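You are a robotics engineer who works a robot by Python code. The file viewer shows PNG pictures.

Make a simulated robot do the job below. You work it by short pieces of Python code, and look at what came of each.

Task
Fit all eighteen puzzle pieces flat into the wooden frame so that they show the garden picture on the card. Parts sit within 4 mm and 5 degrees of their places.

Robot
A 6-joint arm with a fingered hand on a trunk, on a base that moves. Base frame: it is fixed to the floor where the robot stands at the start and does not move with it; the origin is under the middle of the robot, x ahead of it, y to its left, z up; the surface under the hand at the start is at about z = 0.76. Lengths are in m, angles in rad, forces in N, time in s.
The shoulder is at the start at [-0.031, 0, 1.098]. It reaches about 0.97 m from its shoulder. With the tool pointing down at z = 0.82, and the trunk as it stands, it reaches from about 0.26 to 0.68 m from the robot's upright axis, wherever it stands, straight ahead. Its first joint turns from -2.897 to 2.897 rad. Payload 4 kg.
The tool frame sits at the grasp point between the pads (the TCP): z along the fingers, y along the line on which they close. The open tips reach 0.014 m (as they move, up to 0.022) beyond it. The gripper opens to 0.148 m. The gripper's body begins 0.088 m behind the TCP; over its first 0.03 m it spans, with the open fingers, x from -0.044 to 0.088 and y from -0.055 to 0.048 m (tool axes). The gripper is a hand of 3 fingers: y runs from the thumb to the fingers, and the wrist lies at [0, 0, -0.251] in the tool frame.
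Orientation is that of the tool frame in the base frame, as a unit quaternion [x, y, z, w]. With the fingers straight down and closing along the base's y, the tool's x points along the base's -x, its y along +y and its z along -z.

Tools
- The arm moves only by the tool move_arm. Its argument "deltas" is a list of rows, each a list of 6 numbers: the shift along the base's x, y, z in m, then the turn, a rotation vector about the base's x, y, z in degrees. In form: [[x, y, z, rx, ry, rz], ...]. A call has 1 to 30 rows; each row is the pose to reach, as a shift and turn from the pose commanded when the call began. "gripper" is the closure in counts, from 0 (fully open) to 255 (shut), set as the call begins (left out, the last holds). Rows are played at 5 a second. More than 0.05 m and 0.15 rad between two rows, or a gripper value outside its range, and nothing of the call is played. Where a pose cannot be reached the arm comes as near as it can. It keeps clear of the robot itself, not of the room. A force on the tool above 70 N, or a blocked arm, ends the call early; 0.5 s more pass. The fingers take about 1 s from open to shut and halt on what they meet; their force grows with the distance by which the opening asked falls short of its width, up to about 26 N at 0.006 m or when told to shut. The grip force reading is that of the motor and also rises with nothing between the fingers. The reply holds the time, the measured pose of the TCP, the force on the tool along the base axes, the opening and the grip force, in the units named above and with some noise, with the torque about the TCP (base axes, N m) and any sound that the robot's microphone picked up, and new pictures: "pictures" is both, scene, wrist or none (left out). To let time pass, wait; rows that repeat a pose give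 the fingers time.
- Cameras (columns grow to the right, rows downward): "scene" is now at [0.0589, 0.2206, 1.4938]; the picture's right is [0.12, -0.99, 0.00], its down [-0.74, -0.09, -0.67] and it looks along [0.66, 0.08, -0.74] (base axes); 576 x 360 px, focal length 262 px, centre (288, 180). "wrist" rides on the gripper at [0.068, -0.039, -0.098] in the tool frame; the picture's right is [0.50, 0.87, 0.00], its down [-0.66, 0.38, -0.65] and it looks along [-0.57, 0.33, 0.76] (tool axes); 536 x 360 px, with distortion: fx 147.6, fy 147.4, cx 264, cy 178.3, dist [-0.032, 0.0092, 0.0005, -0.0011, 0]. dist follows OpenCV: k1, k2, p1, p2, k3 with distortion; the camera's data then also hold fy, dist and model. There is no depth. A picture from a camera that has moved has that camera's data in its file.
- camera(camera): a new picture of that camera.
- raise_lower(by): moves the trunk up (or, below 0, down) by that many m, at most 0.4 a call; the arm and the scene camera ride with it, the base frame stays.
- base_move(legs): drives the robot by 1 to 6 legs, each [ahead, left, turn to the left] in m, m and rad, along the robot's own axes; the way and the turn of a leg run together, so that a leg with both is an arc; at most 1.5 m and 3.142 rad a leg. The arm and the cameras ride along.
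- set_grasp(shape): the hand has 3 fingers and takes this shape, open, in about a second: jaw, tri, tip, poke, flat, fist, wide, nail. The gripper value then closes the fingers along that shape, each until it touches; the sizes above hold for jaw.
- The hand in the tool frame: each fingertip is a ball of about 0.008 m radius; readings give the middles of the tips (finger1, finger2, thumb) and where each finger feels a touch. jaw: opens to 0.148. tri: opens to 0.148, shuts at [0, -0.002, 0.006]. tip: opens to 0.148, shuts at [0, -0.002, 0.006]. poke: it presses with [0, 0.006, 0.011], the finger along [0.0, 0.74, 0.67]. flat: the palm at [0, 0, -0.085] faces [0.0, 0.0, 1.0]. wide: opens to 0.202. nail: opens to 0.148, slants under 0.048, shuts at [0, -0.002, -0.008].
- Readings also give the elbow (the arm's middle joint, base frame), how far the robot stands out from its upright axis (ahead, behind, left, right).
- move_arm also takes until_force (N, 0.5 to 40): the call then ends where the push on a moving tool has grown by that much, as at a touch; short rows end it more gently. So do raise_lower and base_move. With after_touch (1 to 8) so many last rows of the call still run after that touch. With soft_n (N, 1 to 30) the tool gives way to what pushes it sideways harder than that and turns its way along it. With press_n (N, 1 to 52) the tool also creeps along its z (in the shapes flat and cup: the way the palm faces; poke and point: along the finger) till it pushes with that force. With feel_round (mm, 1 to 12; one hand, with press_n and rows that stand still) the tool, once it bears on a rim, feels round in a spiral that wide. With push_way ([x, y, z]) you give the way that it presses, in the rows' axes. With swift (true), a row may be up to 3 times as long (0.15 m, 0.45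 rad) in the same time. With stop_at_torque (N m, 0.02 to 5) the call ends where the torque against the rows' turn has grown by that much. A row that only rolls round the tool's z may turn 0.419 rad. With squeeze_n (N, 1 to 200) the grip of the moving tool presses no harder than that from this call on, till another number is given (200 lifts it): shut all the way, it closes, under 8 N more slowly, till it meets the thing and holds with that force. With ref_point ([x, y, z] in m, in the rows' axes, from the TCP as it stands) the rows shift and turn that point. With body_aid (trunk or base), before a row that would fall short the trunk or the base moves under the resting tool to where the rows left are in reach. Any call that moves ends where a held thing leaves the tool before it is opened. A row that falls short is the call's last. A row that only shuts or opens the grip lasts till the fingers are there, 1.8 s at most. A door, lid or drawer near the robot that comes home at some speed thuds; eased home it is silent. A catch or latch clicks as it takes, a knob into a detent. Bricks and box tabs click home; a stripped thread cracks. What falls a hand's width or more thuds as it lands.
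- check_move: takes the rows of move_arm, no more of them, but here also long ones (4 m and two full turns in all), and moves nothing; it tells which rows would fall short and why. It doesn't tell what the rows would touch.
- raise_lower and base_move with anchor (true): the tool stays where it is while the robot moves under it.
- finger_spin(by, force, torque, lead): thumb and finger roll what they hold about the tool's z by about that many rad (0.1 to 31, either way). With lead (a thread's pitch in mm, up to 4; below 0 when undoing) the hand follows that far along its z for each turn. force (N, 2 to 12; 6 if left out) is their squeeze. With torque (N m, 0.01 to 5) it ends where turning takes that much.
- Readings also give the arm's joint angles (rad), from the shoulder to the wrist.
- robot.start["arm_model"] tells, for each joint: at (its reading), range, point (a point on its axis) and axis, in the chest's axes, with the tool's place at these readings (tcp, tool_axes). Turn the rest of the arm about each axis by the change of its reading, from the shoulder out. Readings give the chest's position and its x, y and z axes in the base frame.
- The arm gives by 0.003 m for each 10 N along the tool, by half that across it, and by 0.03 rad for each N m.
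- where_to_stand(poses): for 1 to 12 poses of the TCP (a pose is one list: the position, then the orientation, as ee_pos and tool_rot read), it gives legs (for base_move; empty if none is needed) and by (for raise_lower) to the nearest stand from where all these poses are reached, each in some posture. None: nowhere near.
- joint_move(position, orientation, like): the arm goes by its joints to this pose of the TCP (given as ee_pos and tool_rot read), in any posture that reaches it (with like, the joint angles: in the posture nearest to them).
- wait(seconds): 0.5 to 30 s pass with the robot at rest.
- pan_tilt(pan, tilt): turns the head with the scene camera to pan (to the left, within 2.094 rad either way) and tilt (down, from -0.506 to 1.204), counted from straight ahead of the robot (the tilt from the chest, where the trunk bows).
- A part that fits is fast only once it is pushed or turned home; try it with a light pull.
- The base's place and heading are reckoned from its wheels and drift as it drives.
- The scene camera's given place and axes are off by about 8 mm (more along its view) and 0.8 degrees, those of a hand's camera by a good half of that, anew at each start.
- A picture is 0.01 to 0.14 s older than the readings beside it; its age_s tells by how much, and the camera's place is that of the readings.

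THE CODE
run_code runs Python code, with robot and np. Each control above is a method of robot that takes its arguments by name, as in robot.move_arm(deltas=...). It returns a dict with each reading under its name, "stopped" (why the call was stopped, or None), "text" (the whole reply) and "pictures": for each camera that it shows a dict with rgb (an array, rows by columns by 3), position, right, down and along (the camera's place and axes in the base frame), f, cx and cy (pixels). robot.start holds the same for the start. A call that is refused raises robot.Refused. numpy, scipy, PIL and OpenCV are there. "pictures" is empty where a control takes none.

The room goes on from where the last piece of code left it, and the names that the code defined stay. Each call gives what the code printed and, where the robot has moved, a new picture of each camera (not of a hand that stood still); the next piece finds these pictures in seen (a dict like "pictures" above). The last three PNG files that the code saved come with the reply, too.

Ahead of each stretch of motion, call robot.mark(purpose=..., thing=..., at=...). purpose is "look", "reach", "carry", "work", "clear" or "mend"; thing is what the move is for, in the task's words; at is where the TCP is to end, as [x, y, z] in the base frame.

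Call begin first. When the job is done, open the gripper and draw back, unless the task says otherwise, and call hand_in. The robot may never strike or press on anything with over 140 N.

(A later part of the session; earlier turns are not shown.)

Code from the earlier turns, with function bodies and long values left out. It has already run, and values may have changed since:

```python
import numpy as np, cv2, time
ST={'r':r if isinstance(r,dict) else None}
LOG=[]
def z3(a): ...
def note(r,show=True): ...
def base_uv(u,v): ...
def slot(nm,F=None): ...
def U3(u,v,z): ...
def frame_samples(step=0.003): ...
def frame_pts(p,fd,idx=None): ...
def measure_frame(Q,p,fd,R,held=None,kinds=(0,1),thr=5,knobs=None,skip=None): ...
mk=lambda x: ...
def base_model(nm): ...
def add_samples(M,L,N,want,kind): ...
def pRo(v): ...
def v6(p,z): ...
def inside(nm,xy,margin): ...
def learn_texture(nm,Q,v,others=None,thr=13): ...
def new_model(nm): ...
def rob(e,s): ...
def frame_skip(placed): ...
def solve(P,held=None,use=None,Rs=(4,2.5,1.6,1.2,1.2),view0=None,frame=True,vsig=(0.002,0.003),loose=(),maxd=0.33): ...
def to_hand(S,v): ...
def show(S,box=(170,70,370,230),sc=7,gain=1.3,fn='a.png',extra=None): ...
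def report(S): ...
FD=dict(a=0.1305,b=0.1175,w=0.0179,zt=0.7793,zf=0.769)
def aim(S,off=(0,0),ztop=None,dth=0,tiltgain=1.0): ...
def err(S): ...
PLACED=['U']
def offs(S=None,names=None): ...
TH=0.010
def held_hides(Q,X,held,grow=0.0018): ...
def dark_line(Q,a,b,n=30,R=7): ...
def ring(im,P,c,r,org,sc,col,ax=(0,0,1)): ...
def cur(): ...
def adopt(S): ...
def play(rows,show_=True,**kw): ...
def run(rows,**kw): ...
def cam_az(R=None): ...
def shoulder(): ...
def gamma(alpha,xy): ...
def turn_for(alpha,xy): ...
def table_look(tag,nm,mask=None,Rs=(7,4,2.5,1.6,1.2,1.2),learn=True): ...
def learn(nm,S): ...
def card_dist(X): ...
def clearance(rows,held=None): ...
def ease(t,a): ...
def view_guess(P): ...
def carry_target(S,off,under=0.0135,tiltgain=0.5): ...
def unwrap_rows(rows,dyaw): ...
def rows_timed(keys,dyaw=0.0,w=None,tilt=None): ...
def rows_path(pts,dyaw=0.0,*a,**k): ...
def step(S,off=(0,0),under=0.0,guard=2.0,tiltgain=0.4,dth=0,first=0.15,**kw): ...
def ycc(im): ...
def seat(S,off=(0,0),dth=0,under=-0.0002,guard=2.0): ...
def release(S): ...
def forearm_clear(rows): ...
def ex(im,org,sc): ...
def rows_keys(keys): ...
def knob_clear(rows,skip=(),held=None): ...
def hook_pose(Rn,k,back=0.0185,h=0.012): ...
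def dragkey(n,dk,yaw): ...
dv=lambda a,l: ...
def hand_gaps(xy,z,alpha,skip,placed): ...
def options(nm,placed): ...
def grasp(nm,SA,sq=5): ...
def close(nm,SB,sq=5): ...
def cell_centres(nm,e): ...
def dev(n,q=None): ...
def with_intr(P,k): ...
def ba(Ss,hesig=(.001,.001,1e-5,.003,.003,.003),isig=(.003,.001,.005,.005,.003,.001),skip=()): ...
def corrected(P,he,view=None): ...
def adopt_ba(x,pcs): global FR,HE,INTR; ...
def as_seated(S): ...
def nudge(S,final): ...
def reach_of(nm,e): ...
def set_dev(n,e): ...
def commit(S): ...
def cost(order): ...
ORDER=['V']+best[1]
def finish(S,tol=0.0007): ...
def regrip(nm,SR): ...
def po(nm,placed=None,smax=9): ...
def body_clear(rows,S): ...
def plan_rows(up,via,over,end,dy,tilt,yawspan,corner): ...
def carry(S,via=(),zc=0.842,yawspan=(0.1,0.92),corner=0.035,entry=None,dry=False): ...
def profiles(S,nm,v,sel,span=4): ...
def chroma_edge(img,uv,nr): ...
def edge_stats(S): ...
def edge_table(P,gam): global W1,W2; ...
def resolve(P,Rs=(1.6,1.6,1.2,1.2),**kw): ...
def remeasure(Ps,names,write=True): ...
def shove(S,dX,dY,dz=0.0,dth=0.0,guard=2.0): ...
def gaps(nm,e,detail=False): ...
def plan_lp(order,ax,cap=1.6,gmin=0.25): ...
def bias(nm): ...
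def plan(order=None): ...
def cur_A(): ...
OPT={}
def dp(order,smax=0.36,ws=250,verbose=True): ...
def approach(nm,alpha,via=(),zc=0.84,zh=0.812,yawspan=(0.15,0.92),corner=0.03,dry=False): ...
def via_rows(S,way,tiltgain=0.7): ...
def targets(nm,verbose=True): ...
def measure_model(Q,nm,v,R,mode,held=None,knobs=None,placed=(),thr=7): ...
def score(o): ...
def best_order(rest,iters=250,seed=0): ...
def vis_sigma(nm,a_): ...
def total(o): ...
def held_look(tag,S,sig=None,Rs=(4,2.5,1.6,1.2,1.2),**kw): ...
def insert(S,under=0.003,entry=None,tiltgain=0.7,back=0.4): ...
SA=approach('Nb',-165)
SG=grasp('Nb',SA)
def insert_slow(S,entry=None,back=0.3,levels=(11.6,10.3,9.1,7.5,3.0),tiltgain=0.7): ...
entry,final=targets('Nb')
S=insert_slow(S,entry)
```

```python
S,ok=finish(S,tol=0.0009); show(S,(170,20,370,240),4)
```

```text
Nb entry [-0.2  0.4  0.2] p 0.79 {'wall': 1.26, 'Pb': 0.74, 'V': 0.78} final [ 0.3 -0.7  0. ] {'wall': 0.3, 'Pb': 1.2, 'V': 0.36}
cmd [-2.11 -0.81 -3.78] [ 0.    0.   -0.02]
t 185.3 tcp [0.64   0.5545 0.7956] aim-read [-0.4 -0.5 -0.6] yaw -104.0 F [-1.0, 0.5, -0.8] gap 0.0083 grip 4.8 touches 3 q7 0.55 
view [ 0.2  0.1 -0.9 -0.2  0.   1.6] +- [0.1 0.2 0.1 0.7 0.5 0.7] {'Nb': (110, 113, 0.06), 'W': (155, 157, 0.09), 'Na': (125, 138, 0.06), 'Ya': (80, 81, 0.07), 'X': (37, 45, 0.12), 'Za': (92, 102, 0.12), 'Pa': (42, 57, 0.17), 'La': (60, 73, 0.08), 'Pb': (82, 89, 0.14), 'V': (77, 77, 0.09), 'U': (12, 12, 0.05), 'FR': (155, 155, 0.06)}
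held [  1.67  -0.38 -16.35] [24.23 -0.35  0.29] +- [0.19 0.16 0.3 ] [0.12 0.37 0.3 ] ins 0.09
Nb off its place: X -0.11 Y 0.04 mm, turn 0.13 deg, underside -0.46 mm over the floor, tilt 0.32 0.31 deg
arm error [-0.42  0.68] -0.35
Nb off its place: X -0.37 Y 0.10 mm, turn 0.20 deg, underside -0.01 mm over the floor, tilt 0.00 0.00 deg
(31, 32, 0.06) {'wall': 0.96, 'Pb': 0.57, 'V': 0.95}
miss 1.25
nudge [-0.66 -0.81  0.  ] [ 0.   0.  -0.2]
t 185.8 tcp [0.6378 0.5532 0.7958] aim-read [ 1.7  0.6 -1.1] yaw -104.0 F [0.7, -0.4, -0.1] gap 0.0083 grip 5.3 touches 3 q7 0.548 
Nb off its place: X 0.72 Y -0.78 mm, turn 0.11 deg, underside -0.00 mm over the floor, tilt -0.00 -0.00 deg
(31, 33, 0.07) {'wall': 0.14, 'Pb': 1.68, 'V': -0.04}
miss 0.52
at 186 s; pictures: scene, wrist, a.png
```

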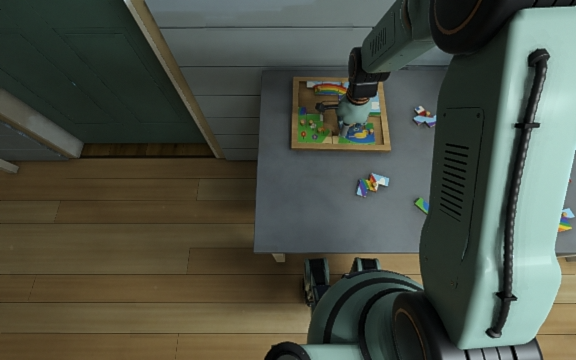

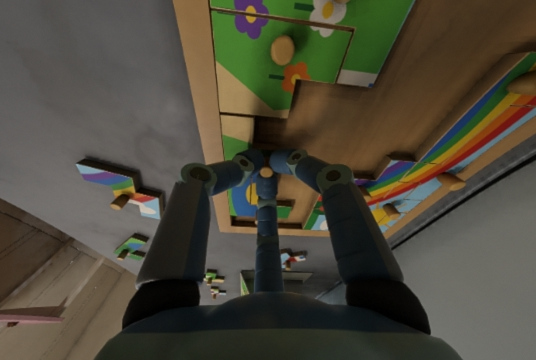

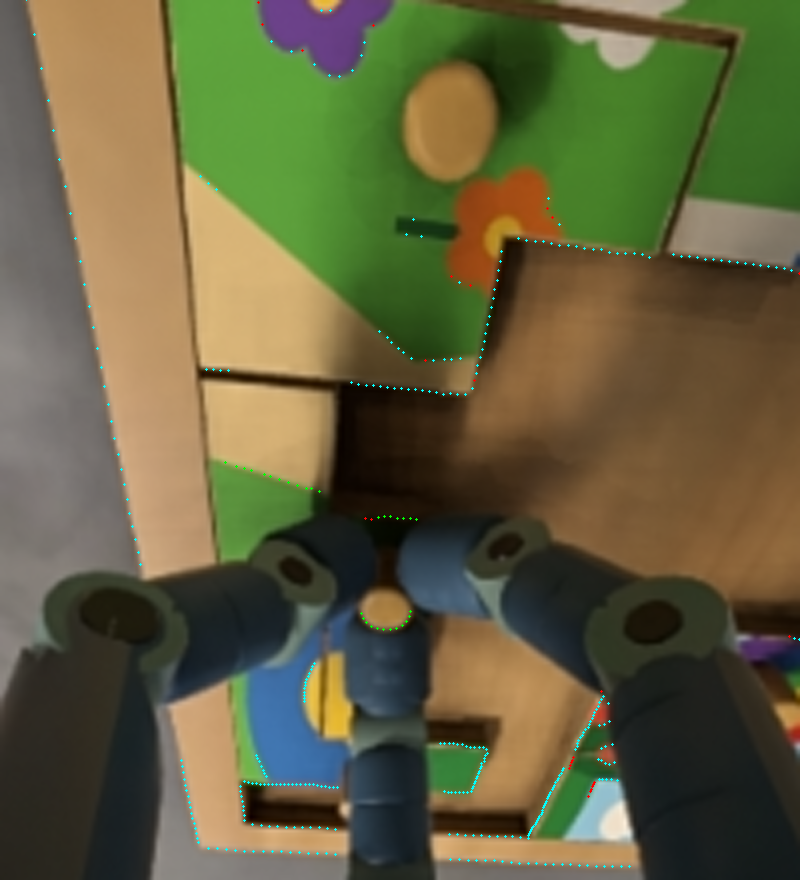

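```python
S=release(S); print({n:(dev(n)*[1e3,1e3,57.3]).round(2).tolist() for n in PLACED}); print(cur_A()); plan(); OPT.clear(); dp([n for n in ORDER if n not in PLACED]); po('W',smax=0.4)
```

```text
t 186.8 tcp [0.6378 0.5533 0.7959] aim-read [ 1.7  0.1 -1.2] yaw -104.0 F [0.3, 0.0, -0.1] gap 0.0263 grip 0.1 touches 0 q7 0.548 ['mean force: [0.15, 0.17, 0.0]']
view [ 1.6  0.2 -1.  -1.7 -0.1  1.2] +- [0.1 0.2 0.1 0.7 0.6 0.6] {'W': (127, 131, 0.09), 'Na': (126, 138, 0.06), 'Ya': (79, 80, 0.07), 'X': (36, 45, 0.1), 'Za': (90, 95, 0.11), 'Pa': (44, 63, 0.23), 'La': (57, 68, 0.08), 'Pb': (81, 90, 0.13), 'V': (77, 80, 0.12), 'Nb': (31, 35, 0.14), 'FR': (158, 158, 0.05)}
  X X 0.51 Y -0.52 turn 0.33 ((36, 45, 0.1), array([0.3 , 0.42, 0.37]))
  Pb X -0.22 Y -0.31 turn -0.80 ((81, 90, 0.13), array([0.11, 0.18, 0.11]))
  V X -0.01 Y -0.86 turn 0.07 ((77, 80, 0.12), array([0.15, 0.21, 0.22]))
  Ya X 0.01 Y 0.53 turn 0.41 ((79, 80, 0.07), array([0.18, 0.38, 0.24]))
  La X -0.44 Y -0.30 turn -0.07 ((57, 68, 0.08), array([0.14, 0.19, 0.1 ]))
  Pa X 0.54 Y -0.67 turn -0.14 ((44, 63, 0.23), array([0.2 , 0.28, 0.34]))
  Na X 1.00 Y 0.84 turn -0.19 ((126, 138, 0.06), array([0.18, 0.29, 0.17]))
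  Za X 0.61 Y -0.19 turn -0.08 ((90, 95, 0.11), array([0.12, 0.2 , 0.17]))
  Nb X 0.55 Y -0.71 turn 0.18 ((31, 35, 0.14), array([0.17, 0.2 , 0.3 ]))
{'U': [0.98, 0.0, 0.19], 'X': [0.5, -0.55, 0.33], 'Pb': [-0.18, -0.31, -0.8], 'V': [-0.27, -0.9, 0.29], 'I': [-0.9, 0.05, -0.05], 'Ya': [-0.1, 0.45, 0.4], 'La': [-0.42, -0.29, -0.07], 'Pa': [0.56, 0.05, 0.1], 'Na': [0.83, 0.81, -0.19], 'Za': [0.72, -0.35, -0.2], 'Nb': [0.61, -0.74, 0.15]}
106.11533031327508
cost -65.64
W   final  0.18  0.75 room 1.42 1.60
Fa  final -0.00  0.91 room 1.09 1.35
Yb  final -0.18 -1.04 room 1.60 1.60
Fb  final -0.57  0.40 room 1.27 1.35
T   final -0.57 -0.74 room 1.40 1.57
Lb  final -0.00 -0.00 room 1.14 1.02
Zb  final -0.00 -0.00 room 1.15 1.19
W   al   60  turn in   -46 carry   107  A2  167 sig 0.31 knob 0.006 wall 0.036
Fa  al  155  turn in   -12 carry  -105  A2   50 sig 0.31 knob 0.008 wall 0.064
Yb  al   50  turn in    -0 carry    95  A2  145 sig 0.25 knob 0.009 wall 0.123
Fb  al  135  turn in   -10 carry   149  A2  284 sig 0.33 knob 0.009 wall 0.092
T   al -115  turn in   -39 carry  -169  A2   76 sig 0.26 knob 0.007 wall 0.164
Lb  al   10  turn in   -66 carry   135  A2  145 sig 0.30 knob 0.017 wall 0.180
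Zb  al  150  turn in     5 carry   -12  A2  138 sig 0.29 knob 0.014 wall 0.152
{'al': 40.0, 'A1': 40.0, 'A2': 147.467, 'sig': 0.277, 'knob': 0.004, 'wall': 0.043}
{'al': 45.0, 'A1': 45.0, 'A2': 152.467, 'sig': 0.301, 'knob': 0.006, 'wall': 0.043}
{'al': 50.0, 'A1': 50.0, 'A2': 157.467, 'sig': 0.301, 'knob': 0.008, 'wall': 0.04}
{'al': 55.0, 'A1': 55.0, 'A2': 162.467, 'sig': 0.304, 'knob': 0.008, 'wall': 0.038}
{'al': 60.0, 'A1': 60.0, 'A2': 167.467, 'sig': 0.306, 'knob': 0.006, 'wall': 0.036}
{'al': 65.0, 'A1': 65.0, 'A2': 172.467, 'sig': 0.303, 'knob': 0.005, 'wall': 0.034}
{'al': 160.0, 'A1': 160.0, 'A2': 267.467, 'sig': 0.318, 'knob': 0.004, 'wall': 0.043}
{'al': 165.0, 'A1': 165.0, 'A2': 272.467, 'sig': 0.334, 'knob': 0.006, 'wall': 0.043}
{'al': 170.0, 'A1': 170.0, 'A2': 277.467, 'sig': 0.379, 'knob': 0.008, 'wall': 0.04}
at 187 s; pictures: scene, wrist
```

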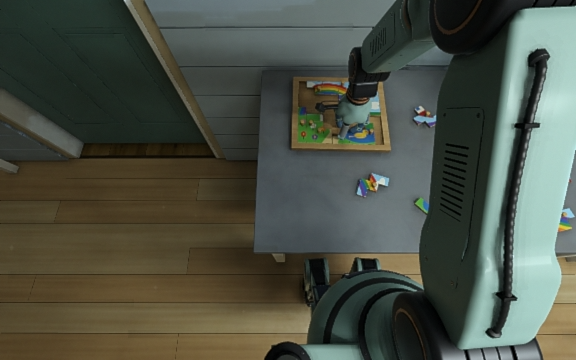

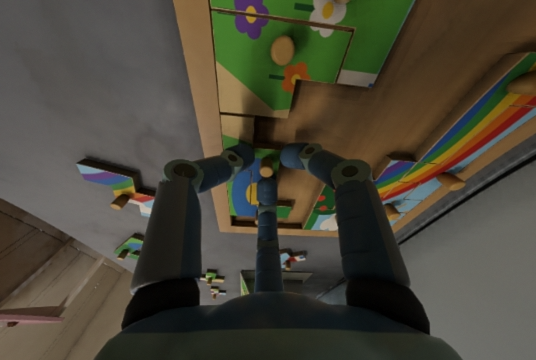

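```python
set_dev('V',[-.05,-.88,.1]); set_dev('Na',[.92,.82,-.19])
SA=approach('W',53); SG=grasp('W',SA); S=carry(SG); show(S,(150,20,400,240),4)
```

```text
rows 10 turn -53 wall 0.199 card 0.285 forearm 0.382 knobs 0.0045
t 189.2 tcp [0.4836 0.4481 0.8125] aim-read [ 1.8  1.6 -0.5] yaw -157.0 F [0.0, 0.2, -0.2] gap 0.0264 grip 0.1 touches 0 q7 1.175 
view [ 0.4  0.9 -0.7 -1.5 -0.4  1.3] +- [0.2 0.3 0.2 1.4 1.8 1.4] {'W': (96, 108, 0.13), 'Lb': (170, 211, 0.12), 'V': (11, 13, 0.09), 'FR': (58, 58, 0.04)}
W at [0.4854 0.4492] 172.6 knob in tool [ 1.6  0.5 40.9]
t 190.2 tcp [0.4858 0.4494 0.7868] aim-read [-0.5 -0.5 -0.1] yaw -157.1 F [-0.5, -0.6, 0.8] gap 0.0264 grip 0.0 touches 0 q7 1.201 
view [ 0.4  0.5  0.2 -0.7 -0.6  2.8] +- [0.2 0.3 0.3 1.4 1.7 1.3] {'W': (92, 108, 0.15), 'Lb': (186, 210, 0.12), 'FR': (47, 49, 0.04)}
W at [0.4854 0.4493] 172.7 knob in tool [-1.   0.1 16.1]
learned 32 53
t 191.6 tcp [0.4858 0.4494 0.7868] aim-read [0.5 0.5 0.1] yaw -157.0 F [-0.2, 0.1, -0.4] gap 0.0088 grip 4.6 touches 3 q7 1.199 ['mean force: [-0.02, -0.09, 0.26]']
view [ 0.6  0.5  0.4 -0.8 -0.3  2.9] +- [0.2 0.2 0.2 0.8 0.9 0.8] {'W': (136, 154, 0.11), 'Lb': (187, 209, 0.12), 'V': (7, 8, 0.1), 'FR': (48, 49, 0.04)}
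held [  1.17  -0.42 -15.8 ] [-31.37  -0.18   0.18] +- [0.12 0.08 0.19] [0.14 0.26 0.33] ins -0.08
W entry [ 0.5 -0.8  0. ] p 0.97 {'wall': 1.5, 'Na': 1.38} final [0.3 0.7 0. ] {'wall': 0.3, 'Na': 1.08}
rows 19 turn 108 wall 0.040 card 0.267 forearm 0.389 knobs 0.0083 body [73 73 73 72 55 40 39 39 39 39 39 40 40 40 40 32 17  7  3]
t 195.7 tcp [0.772  0.6823 0.8096] aim-read [ 1.2  1.2 -1.5] yaw -48.7 F [0.4, 0.1, -0.7] gap 0.0088 grip 5.4 touches 3 q7 -0.283 
view [ 0.1  0.6 -1.1 -1.4 -1.7  1.1] +- [0.2 0.1 0.2 0.8 1.2 0.9] {'W': (144, 163, 0.1), 'I': (44, 58, 0.07), 'Ya': (34, 35, 0.05), 'X': (10, 13, 0.08), 'Za': (163, 179, 0.13), 'Pa': (49, 81, 0.21), 'La': (33, 54, 0.1), 'Pb': (18, 22, 0.15), 'V': (36, 50, 0.17), 'Nb': (58, 62, 0.07), 'U': (35, 49, 0.29), 'FR': (138, 140, 0.07)}
held [  1.78  -0.1  -15.69] [-30.31   0.12  -0.27] +- [0.13 0.08 0.27] [0.15 0.4  0.5 ] ins -0.17
W off its place: X 1.31 Y -1.45 mm, turn 0.83 deg, underside 14.08 mm over the floor, tilt -0.37 -0.26 deg
arm error [ 0.36 -1.15] 0.46
  U X 1.20 Y 0.24 turn 0.22 ((35, 49, 0.29), array([0.24, 0.3 , 0.34]))
  X X 0.35 Y -0.67 turn 0.27 ((10, 13, 0.08), array([0.41, 0.39, 0.38]))
  Pb X -0.42 Y -0.70 turn -0.63 ((18, 22, 0.15), array([0.21, 0.24, 0.31]))
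  V X 0.21 Y -1.06 turn -0.12 ((36, 50, 0.17), array([0.19, 0.25, 0.33]))
  I X -1.07 Y 0.18 turn 0.23 ((44, 58, 0.07), array([0.19, 0.23, 0.24]))
  Ya X -0.12 Y 0.44 turn 0.34 ((34, 35, 0.05), array([0.24, 0.45, 0.29]))
  La X -0.52 Y -0.77 turn -0.11 ((33, 54, 0.1), array([0.18, 0.2 , 0.27]))
  Pa X 0.41 Y 0.14 turn -0.21 ((49, 81, 0.21), array([0.18, 0.21, 0.31]))
  Za X 0.41 Y -0.26 turn -0.05 ((163, 179, 0.13), array([0.15, 0.16, 0.13]))
  Nb X 0.71 Y -1.18 turn 0.25 ((58, 62, 0.07), array([0.16, 0.22, 0.09]))
gaps now {'wall': 1.74, 'Na': 0.38}
at 196 s; pictures: scene, wrist, a.png
```

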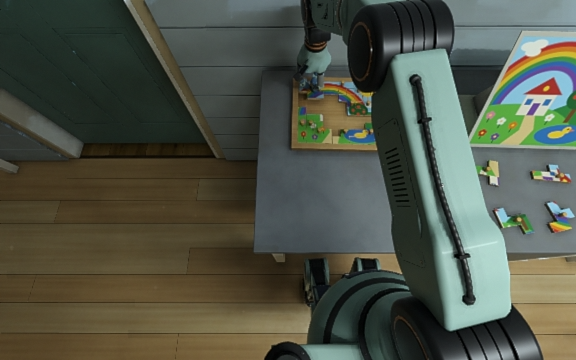

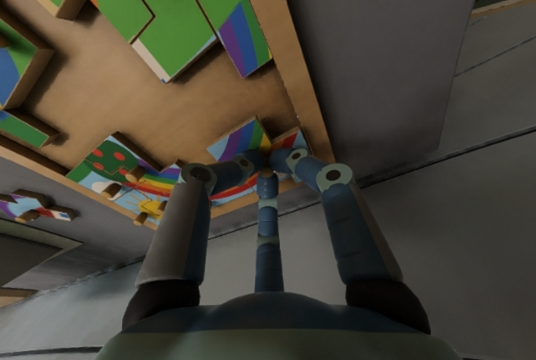

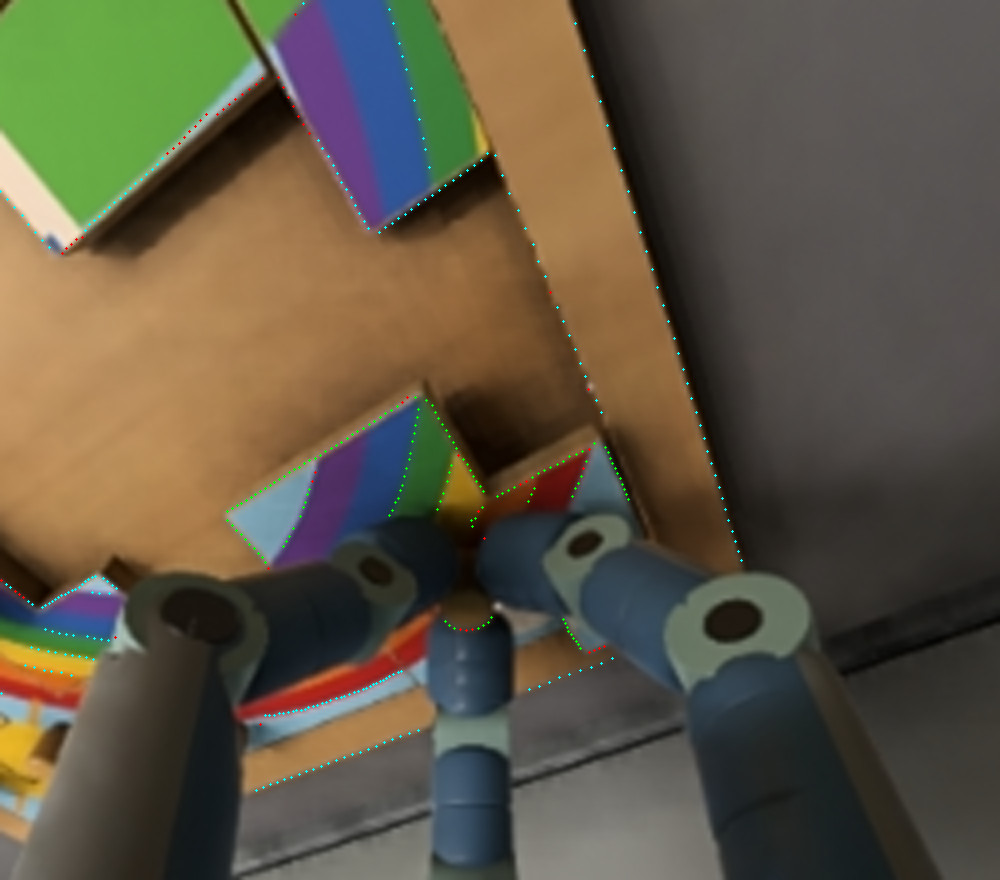

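```python
S=insert(S)
if S['under']<0.0055: S,ok=finish(S,tol=0.0009)
show(S,(170,20,370,240),4)
```

```text
W entry [ 0.5 -0.8  0. ] p 0.97 {'wall': 1.5, 'Na': 1.38} final [0.3 0.7 0. ] {'wall': 0.3, 'Na': 1.08}
cmd [  0.14   0.63 -11.07] [ 0.26  0.18 -0.83]
t 196.7 tcp [0.7726 0.6826 0.7977] aim-read [-0.4  1.  -0.2] yaw -49.6 F [0.3, -0.1, -1.1] gap 0.0093 grip 4.8 touches 3 q7 -0.274 
view [ 0.6  0.9 -0.4  1.  -0.3  1.5] +- [0.2 0.1 0.1 0.7 1.1 0.9] {'W': (151, 165, 0.11), 'I': (43, 55, 0.11), 'Ya': (60, 60, 0.07), 'X': (12, 15, 0.11), 'Za': (160, 183, 0.11), 'Pa': (54, 79, 0.16), 'La': (36, 54, 0.12), 'Pb': (16, 17, 0.12), 'V': (28, 36, 0.15), 'Nb': (9, 9, 0.07), 'U': (36, 49, 0.24), 'FR': (133, 134, 0.05)}
held [  1.63  -0.05 -15.39] [-31.56   0.88  -0.36] +- [0.14 0.08 0.24] [0.15 0.28 0.46] ins -0.05
W off its place: X 0.71 Y -0.34 mm, turn -1.31 deg, underside 3.04 mm over the floor, tilt 0.35 -0.83 deg
arm error [0.22 0.92] -0.27
gaps now {'wall': 0.45, 'Na': 0.45}
W entry [ 0.5 -0.8  0. ] p 0.97 {'wall': 1.5, 'Na': 1.38} final [0.3 0.7 0. ] {'wall': 0.3, 'Na': 1.08}
cmd [ 0.92  0.56 -3.14] [0.   0.   1.31]
t 197.4 tcp [0.7728 0.6827 0.7949] aim-read [ 1.3  1.3 -0.8] yaw -48.2 F [0.6, 0.3, 0.4] gap 0.0093 grip 5.2 touches 3 q7 -0.298 
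view [ 0.9  0.8 -0.9  0.2 -0.6  1.1] +- [0.2 0.1 0.2 0.8 1.1 1. ] {'W': (153, 169, 0.12), 'I': (41, 52, 0.1), 'Ya': (56, 56, 0.08), 'X': (12, 15, 0.05), 'Za': (159, 187, 0.14), 'Pa': (59, 78, 0.18), 'La': (40, 54, 0.19), 'Pb': (9, 9, 0.06), 'V': (23, 25, 0.05), 'U': (45, 62, 0.3), 'FR': (123, 127, 0.06)}
held [  1.47  -0.17 -15.15] [-31.64   0.12   0.05] +- [0.14 0.08 0.23] [0.15 0.25 0.44] ins 0.02
W off its place: X 0.70 Y 0.08 mm, turn -0.02 deg, underside -0.05 mm over the floor, tilt 0.22 -0.01 deg
arm error [ 0.49 -0.44] -0.18
W off its place: X 0.87 Y 0.11 mm, turn -0.34 deg, underside -0.00 mm over the floor, tilt 0.01 -0.00 deg
(125, 138, 0.11) {'wall': 0.66, 'Na': 0.95}
miss 0.96
nudge [0.47 0.66 0.  ] [0.   0.   0.34]
t 197.9 tcp [0.7738 0.6831 0.7942] aim-read [ 0.4  1.1 -0.3] yaw -47.8 F [-0.6, -1.1, 2.4] gap 0.0093 grip 4.8 touches 3 q7 -0.305 
W off its place: X 0.23 Y 0.63 mm, turn -0.27 deg, underside -0.00 mm over the floor, tilt 0.00 -0.00 deg
(127, 139, 0.11) {'wall': 0.18, 'Na': 1.26}
miss 0.36
at 198 s; pictures: scene, wrist, a.png
```

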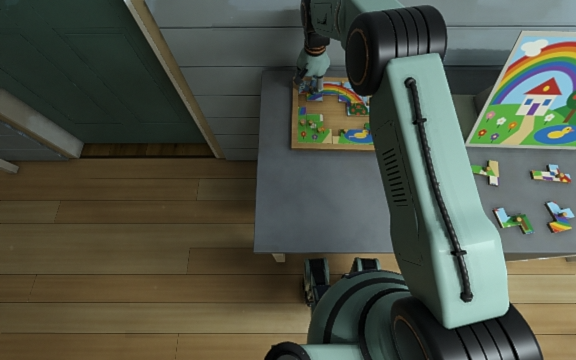

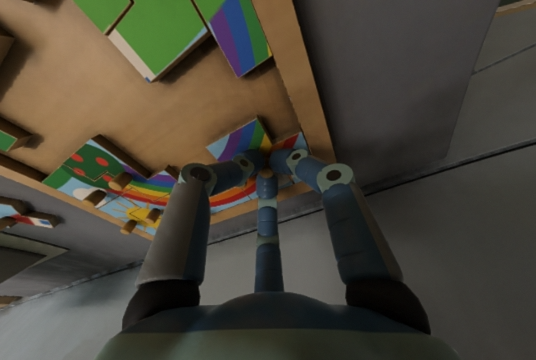

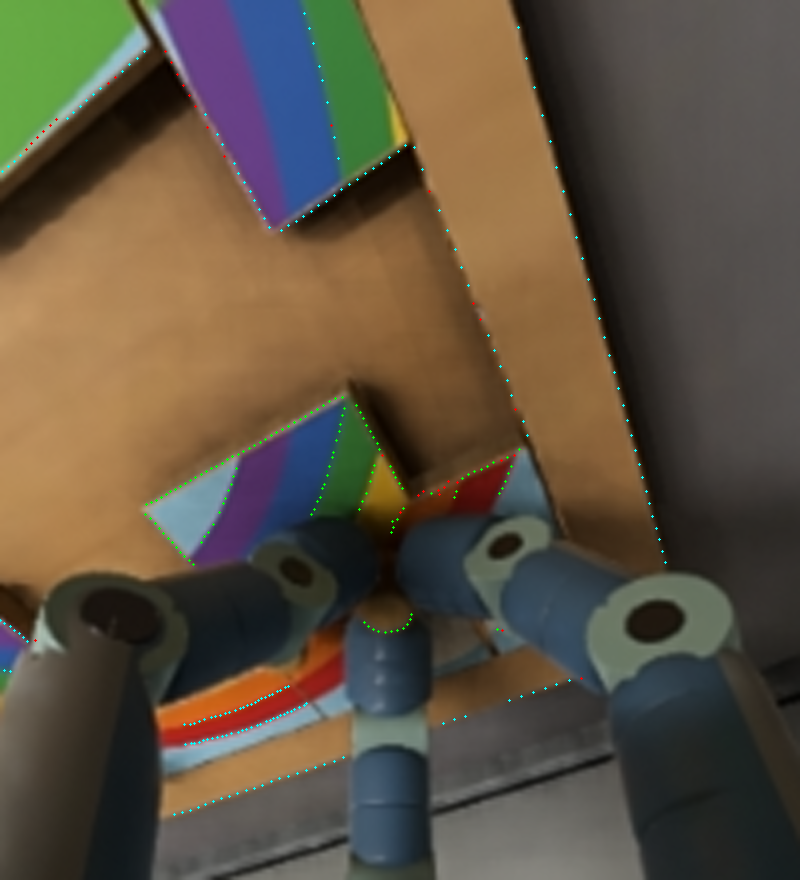

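```python
S=release(S)
for P in LOG[54:]:
    S_=P.get('S')
    if S_ and 'held' in S_: st=P['state']; print('%-5s t %.1f'%(P['tag'],st['clock']),(S_['held'][:3]*1e3).round(1),'%.2f'%np.degrees(S_['held'][3]),(np.array(st['fingertips'])[:,:2]*1e3).round(1).tolist(),st['grip_force'])
print(ST['r']['text'])
```

```text
t 198.9 tcp [0.7745 0.6842 0.7936] aim-read [-0.3  0.2  0.2] yaw -47.8 F [0.2, 0.1, -0.3] gap 0.0268 grip 0.1 touches 0 q7 -0.305 ['mean force: [-0.05, -0.47, 0.75]']
view [-0.1  0.6 -0.7 -1.2 -0.3  2.2] +- [0.2 0.1 0.1 0.7 1.2 1. ] {'I': (43, 51, 0.09), 'W': (96, 110, 0.09), 'Ya': (68, 69, 0.08), 'X': (10, 13, 0.04), 'Za': (105, 133, 0.15), 'Pa': (53, 78, 0.18), 'La': (41, 54, 0.13), 'Pb': (8, 8, 0.07), 'V': (17, 19, 0.05), 'U': (37, 50, 0.23), 'FR': (119, 121, 0.06)}
  U X 1.19 Y 0.04 turn 0.27 ((37, 50, 0.23), array([0.24, 0.3 , 0.34]))
  X X 0.38 Y -0.64 turn 0.27 ((10, 13, 0.04), array([0.41, 0.39, 0.38]))
  Pb X -0.38 Y -0.31 turn -0.73 ((8, 8, 0.07), array([0.49, 0.26, 0.36]))
  V X 0.01 Y -1.19 turn -0.07 ((17, 19, 0.05), array([0.2 , 0.45, 0.31]))
  I X -1.04 Y 0.04 turn 0.25 ((43, 51, 0.09), array([0.2 , 0.23, 0.24]))
  Ya X -0.03 Y 0.50 turn 0.37 ((68, 69, 0.08), array([0.21, 0.42, 0.27]))
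  La X -0.71 Y -0.64 turn -0.74 ((41, 54, 0.13), array([0.18, 0.2 , 0.17]))
  Pa X 0.53 Y 0.07 turn -0.34 ((53, 78, 0.18), array([0.19, 0.2 , 0.22]))
  Za X 0.55 Y -0.24 turn -0.18 ((105, 133, 0.15), array([0.18, 0.17, 0.2 ]))
  W X 0.18 Y 0.56 turn -0.26 ((96, 110, 0.09), array([0.17, 0.14, 0.16]))
Ic    t 98.5 [ -1.2   0.4 -16.8] -73.22 [[10.2, 7.2], [-9.0, 4.8], [0.0, -11.3]] 4.9
I1    t 104.5 [ -1.2   0.7 -16.8] -72.10 [[11.6, 7.4], [-9.0, 4.8], [0.1, -10.1]] 5.1
I2    t 105.4 [ -1.2   0.6 -16.7] -72.12 [[11.6, 7.4], [-9.0, 4.8], [0.1, -10.1]] 4.9
I3    t 106.2 [ -1.1   0.8 -16.7] -72.63 [[10.9, 6.9], [-9.0, 4.8], [0.1, -10.1]] 5.0
In    t 106.6 [ -1.1   0.8 -16.5] -73.16 [[10.9, 6.9], [-9.0, 4.8], [0.1, -10.1]] 4.8
In    t 107.7 [ -0.8   0.1 -16.6] -72.58 [[10.9, 6.9], [-9.0, 4.8], [0.7, -12.2]] 4.7
Yac   t 114.3 [ -0.7   0.8 -16.3] 28.29 [[11.2, 7.2], [-8.5, 4.3], [0.8, -11.7]] 4.9
Ya1   t 120.2 [ -0.9   1.1 -16.1] 29.21 [[12.3, 6.9], [-8.5, 4.3], [0.8, -11.7]] 4.9
Ya2   t 121.3 [ -1.2   1.2 -15.9] 29.24 [[12.3, 6.9], [-8.5, 4.3], [0.8, -11.7]] 5.0
Ya2   t 122.9 [ -1.2   1.1 -15.6] 29.28 [[11.2, 6.7], [-8.6, 5.4], [0.2, -10.9]] 5.1
Ya3   t 123.7 [ -1.2   1.2 -15.6] 28.53 [[11.2, 6.7], [-9.8, 6.5], [0.2, -10.9]] 4.6
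Yan   t 124.3 [ -1.3   1.5 -15.7] 28.27 [[11.2, 6.7], [-9.8, 6.5], [0.2, -10.9]] 5.2
Lac   t 131.4 [ -1.5   0.1 -14.7] -91.07 [[11.0, 7.4], [-9.8, 6.3], [0.1, -12.2]] 4.8
La1   t 136.5 [ -1.2   0.1 -15.1] -90.98 [[10.6, 6.9], [-9.6, 5.1], [0.1, -12.2]] 5.1
La2   t 137.5 [ -1.9   0.2 -14.6] -90.36 [[10.6, 6.9], [-9.6, 5.1], [0.1, -12.2]] 5.4
La3   t 138.2 [ -1.5  -0.  -15. ] -90.52 [[10.6, 6.9], [-9.6, 5.1], [0.1, -12.2]] 4.9
Pac   t 143.7 [ -0.8   1.2 -16.2] -13.69 [[11.5, 6.7], [-9.4, 4.9], [0.2, -11.4]] 5.4
Pa1   t 147.4 [ -1.    1.3 -16.1] -14.30 [[11.5, 6.7], [-9.4, 4.9], [0.6, -11.2]] 5.4
Pa2   t 148.3 [ -1.3   1.2 -16.1] -13.07 [[11.2, 5.8], [-9.3, 4.7], [0.6, -11.2]] 4.9
Pa3   t 149.1 [ -1.1   1.2 -16.1] -13.35 [[11.2, 5.8], [-9.3, 4.7], [0.6, -11.2]] 4.6
Nac   t 155.1 [ -1.4   1.5 -16.1] -149.39 [[12.0, 7.1], [-8.6, 4.7], [-0.3, -10.6]] 3.2
Na1   t 158.8 [ -0.9   1.6 -16.3] -149.24 [[12.1, 5.6], [-10.6, 5.1], [-0.3, -10.6]] 5.0
Na2   t 159.8 [ -0.8   1.8 -16.6] -148.51 [[12.4, 7.2], [-10.3, 5.4], [-1.1, -10.7]] 5.2
Na3   t 160.6 [ -0.8   1.7 -16. ] -148.25 [[12.4, 7.2], [-10.3, 5.4], [0.2, -10.8]] 5.9
Nan   t 161.2 [ -0.9   1.8 -16.2] -148.22 [[12.4, 7.2], [-10.3, 5.4], [0.2, -10.8]] 5.2
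Zac   t 168.0 [  0.1   1.5 -14.7] -68.28 [[11.4, 5.9], [-10.3, 5.6], [0.7, -11.0]] 4.9
Za1   t 170.8 [  0.3   1.4 -14.4] -68.06 [[10.7, 6.2], [-10.3, 5.6], [0.7, -11.0]] 5.4
Za2   t 171.7 [  0.2   1.5 -14.4] -67.46 [[10.7, 6.2], [-10.3, 5.6], [0.7, -11.0]] 5.0
Za3   t 172.5 [  0.4   1.6 -14.8] -67.39 [[10.7, 6.2], [-10.3, 5.6], [0.2, -11.1]] 5.1
Nbc   t 179.4 [  0.9  -0.4 -15.6] 24.90 [[8.3, 6.5], [-10.9, 6.7], [-0.6, -12.3]] 5.1
Nb1   t 183.1 [  1.5  -0.3 -16.2] 24.13 [[9.4, 4.6], [-11.2, 4.6], [-0.6, -12.3]] 5.1
Nb2   t 184.6 [  1.7  -0.5 -16.3] 24.11 [[9.4, 4.6], [-11.2, 4.6], [-0.6, -12.3]] 4.9
Nb3   t 185.3 [  1.4  -0.4 -15.9] 24.30 [[9.4, 4.6], [-11.2, 4.6], [-0.6, -12.3]] 4.8
Nbn   t 185.8 [  1.4  -0.4 -16. ] 24.25 [[9.4, 4.6], [-11.2, 4.6], [-0.6, -12.3]] 5.3
Wc    t 191.6 [  1.2  -0.4 -15.8] -31.37 [[8.7, 4.8], [-10.7, 6.6], [0.2, -12.1]] 4.6
W1    t 195.7 [  1.8  -0.1 -15.7] -30.31 [[10.1, 4.8], [-10.9, 6.1], [0.3, -12.1]] 5.4
W2    t 196.7 [  1.6  -0.1 -15.4] -31.56 [[9.0, 4.7], [-11.4, 5.3], [0.3, -12.1]] 4.8
W3    t 197.4 [  1.7  -0.2 -15.1] -31.97 [[9.0, 4.7], [-11.4, 5.3], [0.3, -12.1]] 5.2
Wn    t 197.9 [  1.7  -0.3 -15. ] -32.35 [[9.0, 4.7], [-11.4, 5.3], [0.3, -12.1]] 4.8
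clock: 198.9
ee_pos: [0.7747, 0.6838, 0.7941]
tool_rot: [0.404, 0.915, 0.0, 0.0]
ft_force: [0.2, 0.1, -0.3]
mean force: [-0.05, -0.47, 0.75]
wrist_torque: [-0.03, -0.03, 0.0]
finger_gap: 0.0268
grip_force: 0.1
shape: jaw
fingertips: [[0.0185, 0.0102, 0.0055], [-0.0181, 0.0104, 0.0067], [0.0, -0.0213, 0.0064]]
joint angles: [-0.204, 1.026, 0.0, 0.99, -0.037, 0.974, -0.305]
elbow: [0.4956, 0.5554, 1.2054]
joints allow a turn about the tool's z of: [3.316, -2.618]
trunk travel left (down, up): [-0.25, 0.067]
robot x, y, heading: [0.1945, 0.4206, 0.206]
stands out: [0.682, 0.293, 0.334, 0.26]
chest position: [0.1339, 0.4088, 1.1033]
chest axes: [[0.9662, 0.2067, -0.1542], [-0.2092, 0.9779, 0.0], [0.1508, 0.0323, 0.988]]
head pan, tilt: [0.002, 1.199]
at 199 s; pictures: scene, wrist
```

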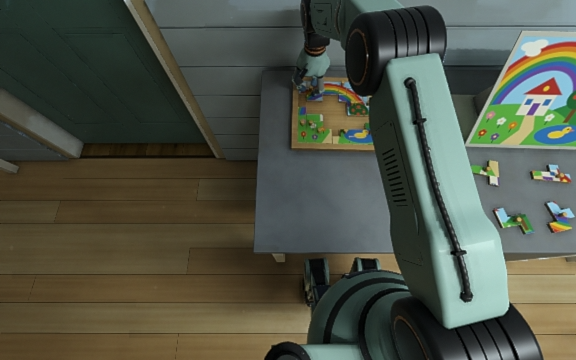

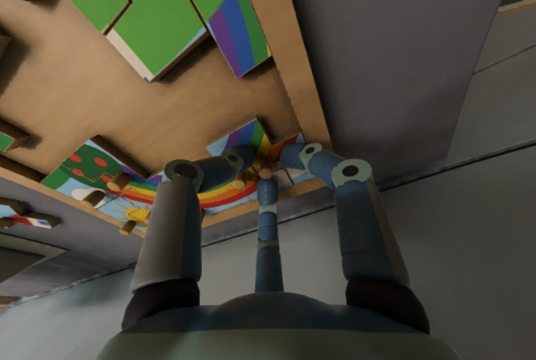

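```python
def tagp(t): return [P for P in LOG if P.get('tag')==t][-1]
remeasure([tagp(t) for t in ('Lar','Na1','Nar','Za1','Zar','Nb1','Nb2','W1','W2','Wr')],['I','La','Na','Ya','Za','Pa'],write=False)
print({n:(dev(n)*[1e3,1e3,57.3]).round(2).tolist() for n in PLACED})
```

```text
Lar: I [-0.79  0.07 -0.11] (41,0.09)  La [-0.26 -0.11 -0.1 ] (52,0.08)  
Na1: I [-1.05 -0.29 -0.12] (51,0.18)  La [-0.25 -0.79 -0.37] (69,0.17)  Ya [ 0.29 -0.66  0.16] (115,0.02)  
Nar: I [-1.17 -0.23 -0.32] (57,0.19)  La [-0.59 -0.65 -0.36] (57,0.17)  Na [ 0.85  0.84 -0.25] (112,0.08)  Ya [-0.46  0.51  0.49] (84,0.02)  
Za1: I [-1.56 -0.17 -0.2 ] (60,0.17)  La [-0.66 -0.19 -0.3 ] (71,0.14)  Na [0.54 0.59 0.14] (58,0.17)  Ya [0.06 0.34 0.3 ] (77,0.16)  Pa [ 0.08 -0.28  0.28] (72,0.09)  
Zar: I [-1.77 -0.25 -0.37] (59,0.17)  La [-0.83 -0.33 -0.27] (70,0.14)  Na [-0.15  0.6   0.3 ] (80,0.18)  Ya [-0.25  0.25  0.21] (78,0.16)  Za [ 0.13 -0.59 -0.36] (134,0.08)  Pa [ 0.02 -0.27  0.18] (66,0.09)  
Nb1: La [-0.22 -0.32 -0.09] (71,0.04)  Na [ 1.14  0.79 -0.18] (136,0.17)  Ya [0.35 0.46 0.34] (80,0.21)  Za [ 0.76 -0.32 -0.17] (81,0.15)  
Nb2: La [-0.13 -0.4  -0.04] (61,0.04)  Na [ 1.33  0.77 -0.25] (133,0.16)  Ya [0.45 0.4  0.32] (80,0.21)  Za [ 0.74 -0.43 -0.33] (96,0.15)  Pa [ 0.71 -1.07 -0.06] (43,0.19)  
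W1: I [-1.02  0.19  0.34] (44,0.06)  La [-0.42 -0.94  0.3 ] (39,0.07)  Ya [-0.13  0.32  0.29] (34,0.17)  Za [ 0.35 -0.33 -0.04] (163,0.17)  Pa [ 0.52 -0.04 -0.85] (66,0.22)  
W2: I [-1.05  0.17  0.3 ] (44,0.06)  La [-0.8  -0.56 -0.72] (40,0.07)  Ya [-0.21  0.35  0.17] (60,0.17)  Za [ 0.42 -0.27 -0.13] (159,0.17)  Pa [ 0.61  0.02 -0.87] (58,0.22)  
Wr: I [-1.01  0.03  0.32] (42,0.06)  La [-0.85 -0.61 -0.84] (41,0.07)  Ya [0.12 0.42 0.32] (68,0.17)  Za [ 0.48 -0.29 -0.21] (107,0.17)  Pa [ 0.56 -0.01 -0.65] (61,0.22)  
I was [-1.03  0.08  0.24] now [-0.98  0.06  0.03]
La was [-0.68 -0.61 -0.63] now [-0.36 -0.42 -0.23]
Na was [ 0.92  0.82 -0.19] now [ 0.91  0.82 -0.23]
Ya was [-0.1   0.45  0.4 ] now [-0.01 -0.17  0.29]
Za was [ 0.72 -0.35 -0.2 ] now [ 0.49 -0.46 -0.28]
Pa was [0.56 0.05 0.1 ] now [ 0.2  -0.27  0.1 ]
{'U': [0.98, 0.0, 0.19], 'X': [0.5, -0.55, 0.33], 'Pb': [-0.18, -0.31, -0.8], 'V': [-0.05, -0.88, 0.1], 'I': [-1.03, 0.08, 0.24], 'Ya': [-0.1, 0.45, 0.4], 'La': [-0.68, -0.61, -0.63], 'Pa': [0.56, 0.05, 0.1], 'Na': [0.92, 0.82, -0.19], 'Za': [0.72, -0.35, -0.2], 'Nb': [0.61, -0.74, 0.15], 'W': [0.2, 0.58, -0.26]}
at 199 s; pictures: none, as the robot has not moved
```

```python
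for n,d_ in dict(I=[-.95,.07,.05],La=[-.27,-.3,-.12],Za=[.62,-.32,-.2],Pa=[.55,0,0]).items(): set_dev(n,d_)
plan(); OPT.clear(); dp([n for n in ORDER if n not in PLACED]); po('Fa',smax=0.36); print(cur_A())
rows=approach('Fa',155,dry=True); print(robot.check_move(deltas=rows)['text'])
```

```text
cost -55.36
Fa  final -0.00  0.90 room 1.10 1.26
Yb  final -0.18 -1.05 room 1.60 1.60
Fb  final -0.55  0.43 room 1.21 1.37
T   final -0.55 -0.74 room 1.40 1.58
Lb  final -0.00 -0.00 room 1.02 1.00
Zb  final -0.00 -0.00 room 1.25 1.21
Fa  al  155  turn in    -7 carry  -105  A2   50 sig 0.31 knob 0.008 wall 0.064
Yb  al   50  turn in    -0 carry    95  A2  145 sig 0.25 knob 0.009 wall 0.123
Fb  al  135  turn in   -10 carry   149  A2  284 sig 0.33 knob 0.009 wall 0.092
T   al -115  turn in   -39 carry  -169  A2   76 sig 0.26 knob 0.007 wall 0.164
Lb  al   10  turn in   -66 carry   135  A2  145 sig 0.30 knob 0.017 wall 0.180
Zb  al  150  turn in     5 carry   -12  A2  138 sig 0.29 knob 0.014 wall 0.152
{'al': -175.0, 'A1': 185.0, 'A2': 80.447, 'sig': 0.294, 'knob': 0.004, 'wall': 0.083}
{'al': -170.0, 'A1': 190.0, 'A2': 85.447, 'sig': 0.278, 'knob': 0.006, 'wall': 0.084}
{'al': -165.0, 'A1': 195.0, 'A2': 90.447, 'sig': 0.268, 'knob': 0.008, 'wall': 0.085}
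{'al': -160.0, 'A1': 200.0, 'A2': 95.447, 'sig': 0.259, 'knob': 0.01, 'wall': 0.087}
{'al': -155.0, 'A1': 205.0, 'A2': 100.447, 'sig': 0.263, 'knob': 0.013, 'wall': 0.089}
{'al': -150.0, 'A1': 210.0, 'A2': 105.447, 'sig': 0.261, 'knob': 0.016, 'wall': 0.092}
{'al': -145.0, 'A1': 215.0, 'A2': 110.447, 'sig': 0.264, 'knob': 0.019, 'wall': 0.095}
{'al': -140.0, 'A1': 220.0, 'A2': 115.447, 'sig': 0.294, 'knob': 0.022, 'wall': 0.095}
{'al': -135.0, 'A1': 225.0, 'A2': 120.447, 'sig': 0.291, 'knob': 0.025, 'wall': 0.095}
{'al': -95.0, 'A1': -95.0, 'A2': 160.447, 'sig': 0.328, 'knob': 0.008, 'wall': 0.091}
{'al': -90.0, 'A1': -90.0, 'A2': 165.447, 'sig': 0.335, 'knob': 0.008, 'wall': 0.088}
{'al': -85.0, 'A1': -85.0, 'A2': 170.447, 'sig': 0.333, 'knob': 0.008, 'wall': 0.086}
{'al': -80.0, 'A1': -80.0, 'A2': 175.447, 'sig': 0.319, 'knob': 0.006, 'wall': 0.085}
{'al': -75.0, 'A1': -75.0, 'A2': 180.447, 'sig': 0.318, 'knob': 0.004, 'wall': 0.084}
{'al': -55.0, 'A1': -55.0, 'A2': 200.447, 'sig': 0.326, 'knob': 0.004, 'wall': 0.083}
{'al': -50.0, 'A1': -50.0, 'A2': 205.447, 'sig': 0.326, 'knob': 0.006, 'wall': 0.084}
{'al': -45.0, 'A1': -45.0, 'A2': 210.447, 'sig': 0.335, 'knob': 0.008, 'wall': 0.085}
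{'al': -40.0, 'A1': -40.0, 'A2': 215.447, 'sig': 0.36, 'knob': 0.01, 'wall': 0.087}
{'al': -15.0, 'A1': -15.0, 'A2': 240.447, 'sig': 0.35, 'knob': 0.025, 'wall': 0.095}
{'al': -10.0, 'A1': -10.0, 'A2': 245.447, 'sig': 0.314, 'knob': 0.022, 'wall': 0.095}
{'al': -5.0, 'A1': -5.0, 'A2': 250.447, 'sig': 0.315, 'knob': 0.019, 'wall': 0.095}
{'al': 0.0, 'A1': 0.0, 'A2': 255.447, 'sig': 0.316, 'knob': 0.017, 'wall': 0.095}
{'al': 5.0, 'A1': 5.0, 'A2': 260.447, 'sig': 0.316, 'knob': 0.014, 'wall': 0.095}
{'al': 10.0, 'A1': 10.0, 'A2': 265.447, 'sig': 0.321, 'knob': 0.012, 'wall': 0.095}
{'al': 15.0, 'A1': 15.0, 'A2': 270.447, 'sig': 0.33, 'knob': 0.01, 'wall': 0.095}
{'al': 20.0, 'A1': 20.0, 'A2': 275.447, 'sig': 0.353, 'knob': 0.009, 'wall': 0.094}
{'al': 90.0, 'A1': 90.0, 'A2': -14.553, 'sig': 0.314, 'knob': 0.016, 'wall': 0.055}
{'al': 95.0, 'A1': 95.0, 'A2': -9.553, 'sig': 0.317, 'knob': 0.019, 'wall': 0.052}
{'al': 100.0, 'A1': 100.0, 'A2': -4.553, 'sig': 0.317, 'knob': 0.022, 'wall': 0.05}
{'al': 105.0, 'A1': 105.0, 'A2': 0.447, 'sig': 0.315, 'knob': 0.025, 'wall': 0.048}
{'al': 110.0, 'A1': 110.0, 'A2': 5.447, 'sig': 0.313, 'knob': 0.022, 'wall': 0.047}
{'al': 115.0, 'A1': 115.0, 'A2': 10.447, 'sig': 0.34, 'knob': 0.019, 'wall': 0.046}
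{'al': 120.0, 'A1': 120.0, 'A2': 15.447, 'sig': 0.345, 'knob': 0.017, 'wall': 0.046}
{'al': 125.0, 'A1': 125.0, 'A2': 20.447, 'sig': 0.345, 'knob': 0.014, 'wall': 0.047}
{'al': 140.0, 'A1': 140.0, 'A2': 35.447, 'sig': 0.339, 'knob': 0.009, 'wall': 0.053}
{'al': 145.0, 'A1': 145.0, 'A2': 40.447, 'sig': 0.326, 'knob': 0.008, 'wall': 0.056}
{'al': 150.0, 'A1': 150.0, 'A2': 45.447, 'sig': 0.318, 'knob': 0.008, 'wall': 0.06}
{'al': 155.0, 'A1': 155.0, 'A2': 50.447, 'sig': 0.306, 'knob': 0.008, 'wall': 0.064}
{'al': 160.0, 'A1': 160.0, 'A2': 55.447, 'sig': 0.318, 'knob': 0.006, 'wall': 0.069}
162.3701741093889
rows 25 turn -7 wall 0.038 card 0.058 forearm 0.211 knobs 0.0043
every row is in reach
fingertips at the last pose, as now bent (base frame): [[0.506, -0.032, 0.807], [0.527, -0.061, 0.807], [0.49, -0.064, 0.807]]
at 199 s; pictures: scene, wrist
```

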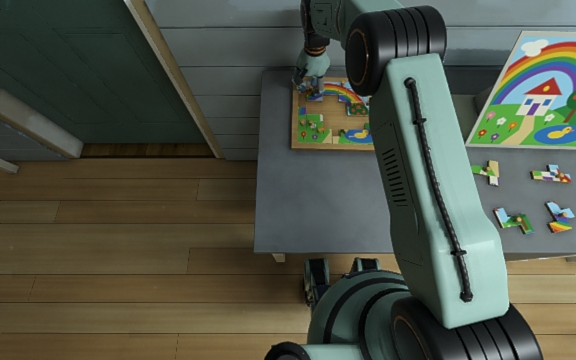

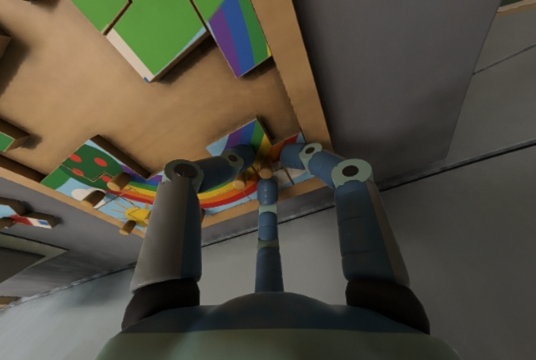

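```python
SA=approach('Fa',-160); SG=grasp('Fa',SA); show(SG,(150,20,400,240),4); rows=carry(SG,dry=True)
```

```text
rows 25 turn 38 wall 0.038 card 0.059 forearm 0.211 knobs 0.0043
t 204.4 tcp [ 0.5071 -0.0532  0.8127] aim-read [ 0.3  2.1 -0.7] yaw -10.2 F [0.3, -0.1, -0.1] gap 0.0269 grip 0.1 touches 0 q7 -2.478 
view [ 0.8  2.2 -0.6  0.8  1.2  2.6] +- [0.7 0.6 0.2 0.6 1.3 1.4] {'Fa': (132, 161, 0.13), 'Yb': (123, 154, 0.14), 'T': (49, 52, 0.04), 'Zb': (180, 200, 0.12), 'FR': (106, 107, 0.06)}
Fa at [ 0.5039 -0.0537] 24.9 knob in tool [ 3.6 -3.2 41.2]
t 205.4 tcp [ 0.5039 -0.0548  0.7899] aim-read [ 0.2  1.3 -3.2] yaw -10.0 F [-0.1, -0.1, -0.4] gap 0.0269 grip 0.0 touches 0 q7 -2.494 
view [-0.1  2.1 -2.1 -0.3  0.2  0.1] +- [0.6 0.6 0.2 0.7 1.4 1.5] {'Fa': (84, 100, 0.17), 'Yb': (95, 121, 0.13), 'T': (38, 41, 0.06), 'Zb': (159, 175, 0.1), 'FR': (61, 63, 0.07)}
Fa at [ 0.5043 -0.054 ] 24.8 knob in tool [-0.7 -1.2 16.9]
learned 77 26
t 206.7 tcp [ 0.5038 -0.0547  0.7897] aim-read [ 0.   2.  -1.8] yaw -10.0 F [-0.4, -0.3, 0.5] gap 0.0083 grip 5.1 touches 3 q7 -2.494 ['mean force: [-0.27, -0.13, 0.42]']
view [ 0.   2.  -1.9 -0.9  0.1  0.1] +- [0.3 0.3 0.2 0.5 0.8 0.8] {'Fa': (200, 213, 0.13), 'Yb': (83, 105, 0.13), 'T': (29, 30, 0.05), 'Zb': (172, 192, 0.12), 'FR': (60, 61, 0.09)}
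held [  0.16   0.15 -16.87] [35.6   0.24  0.56] +- [0.09 0.1  0.2 ] [0.13 0.3  0.31] ins -0.12
Fa entry [ 0.   0.3 -0.1] p 0.83 {'wall': 0.98, 'I': 1.24, 'La': 1.6, 'W': 0.99} final [0.  0.9 0. ] {'wall': 1.0, 'I': 1.82, 'La': 2.17, 'W': 0.5}
rows 25 turn -105 wall 0.086 card 0.074 forearm 0.232 knobs 0.0148 body [49 49 50 53 46 45 45 45 45 45 45 61 52 39 39 39 39 39 40 40 40 34 18  7  3]
at 207 s; pictures: scene, wrist, a.png
```

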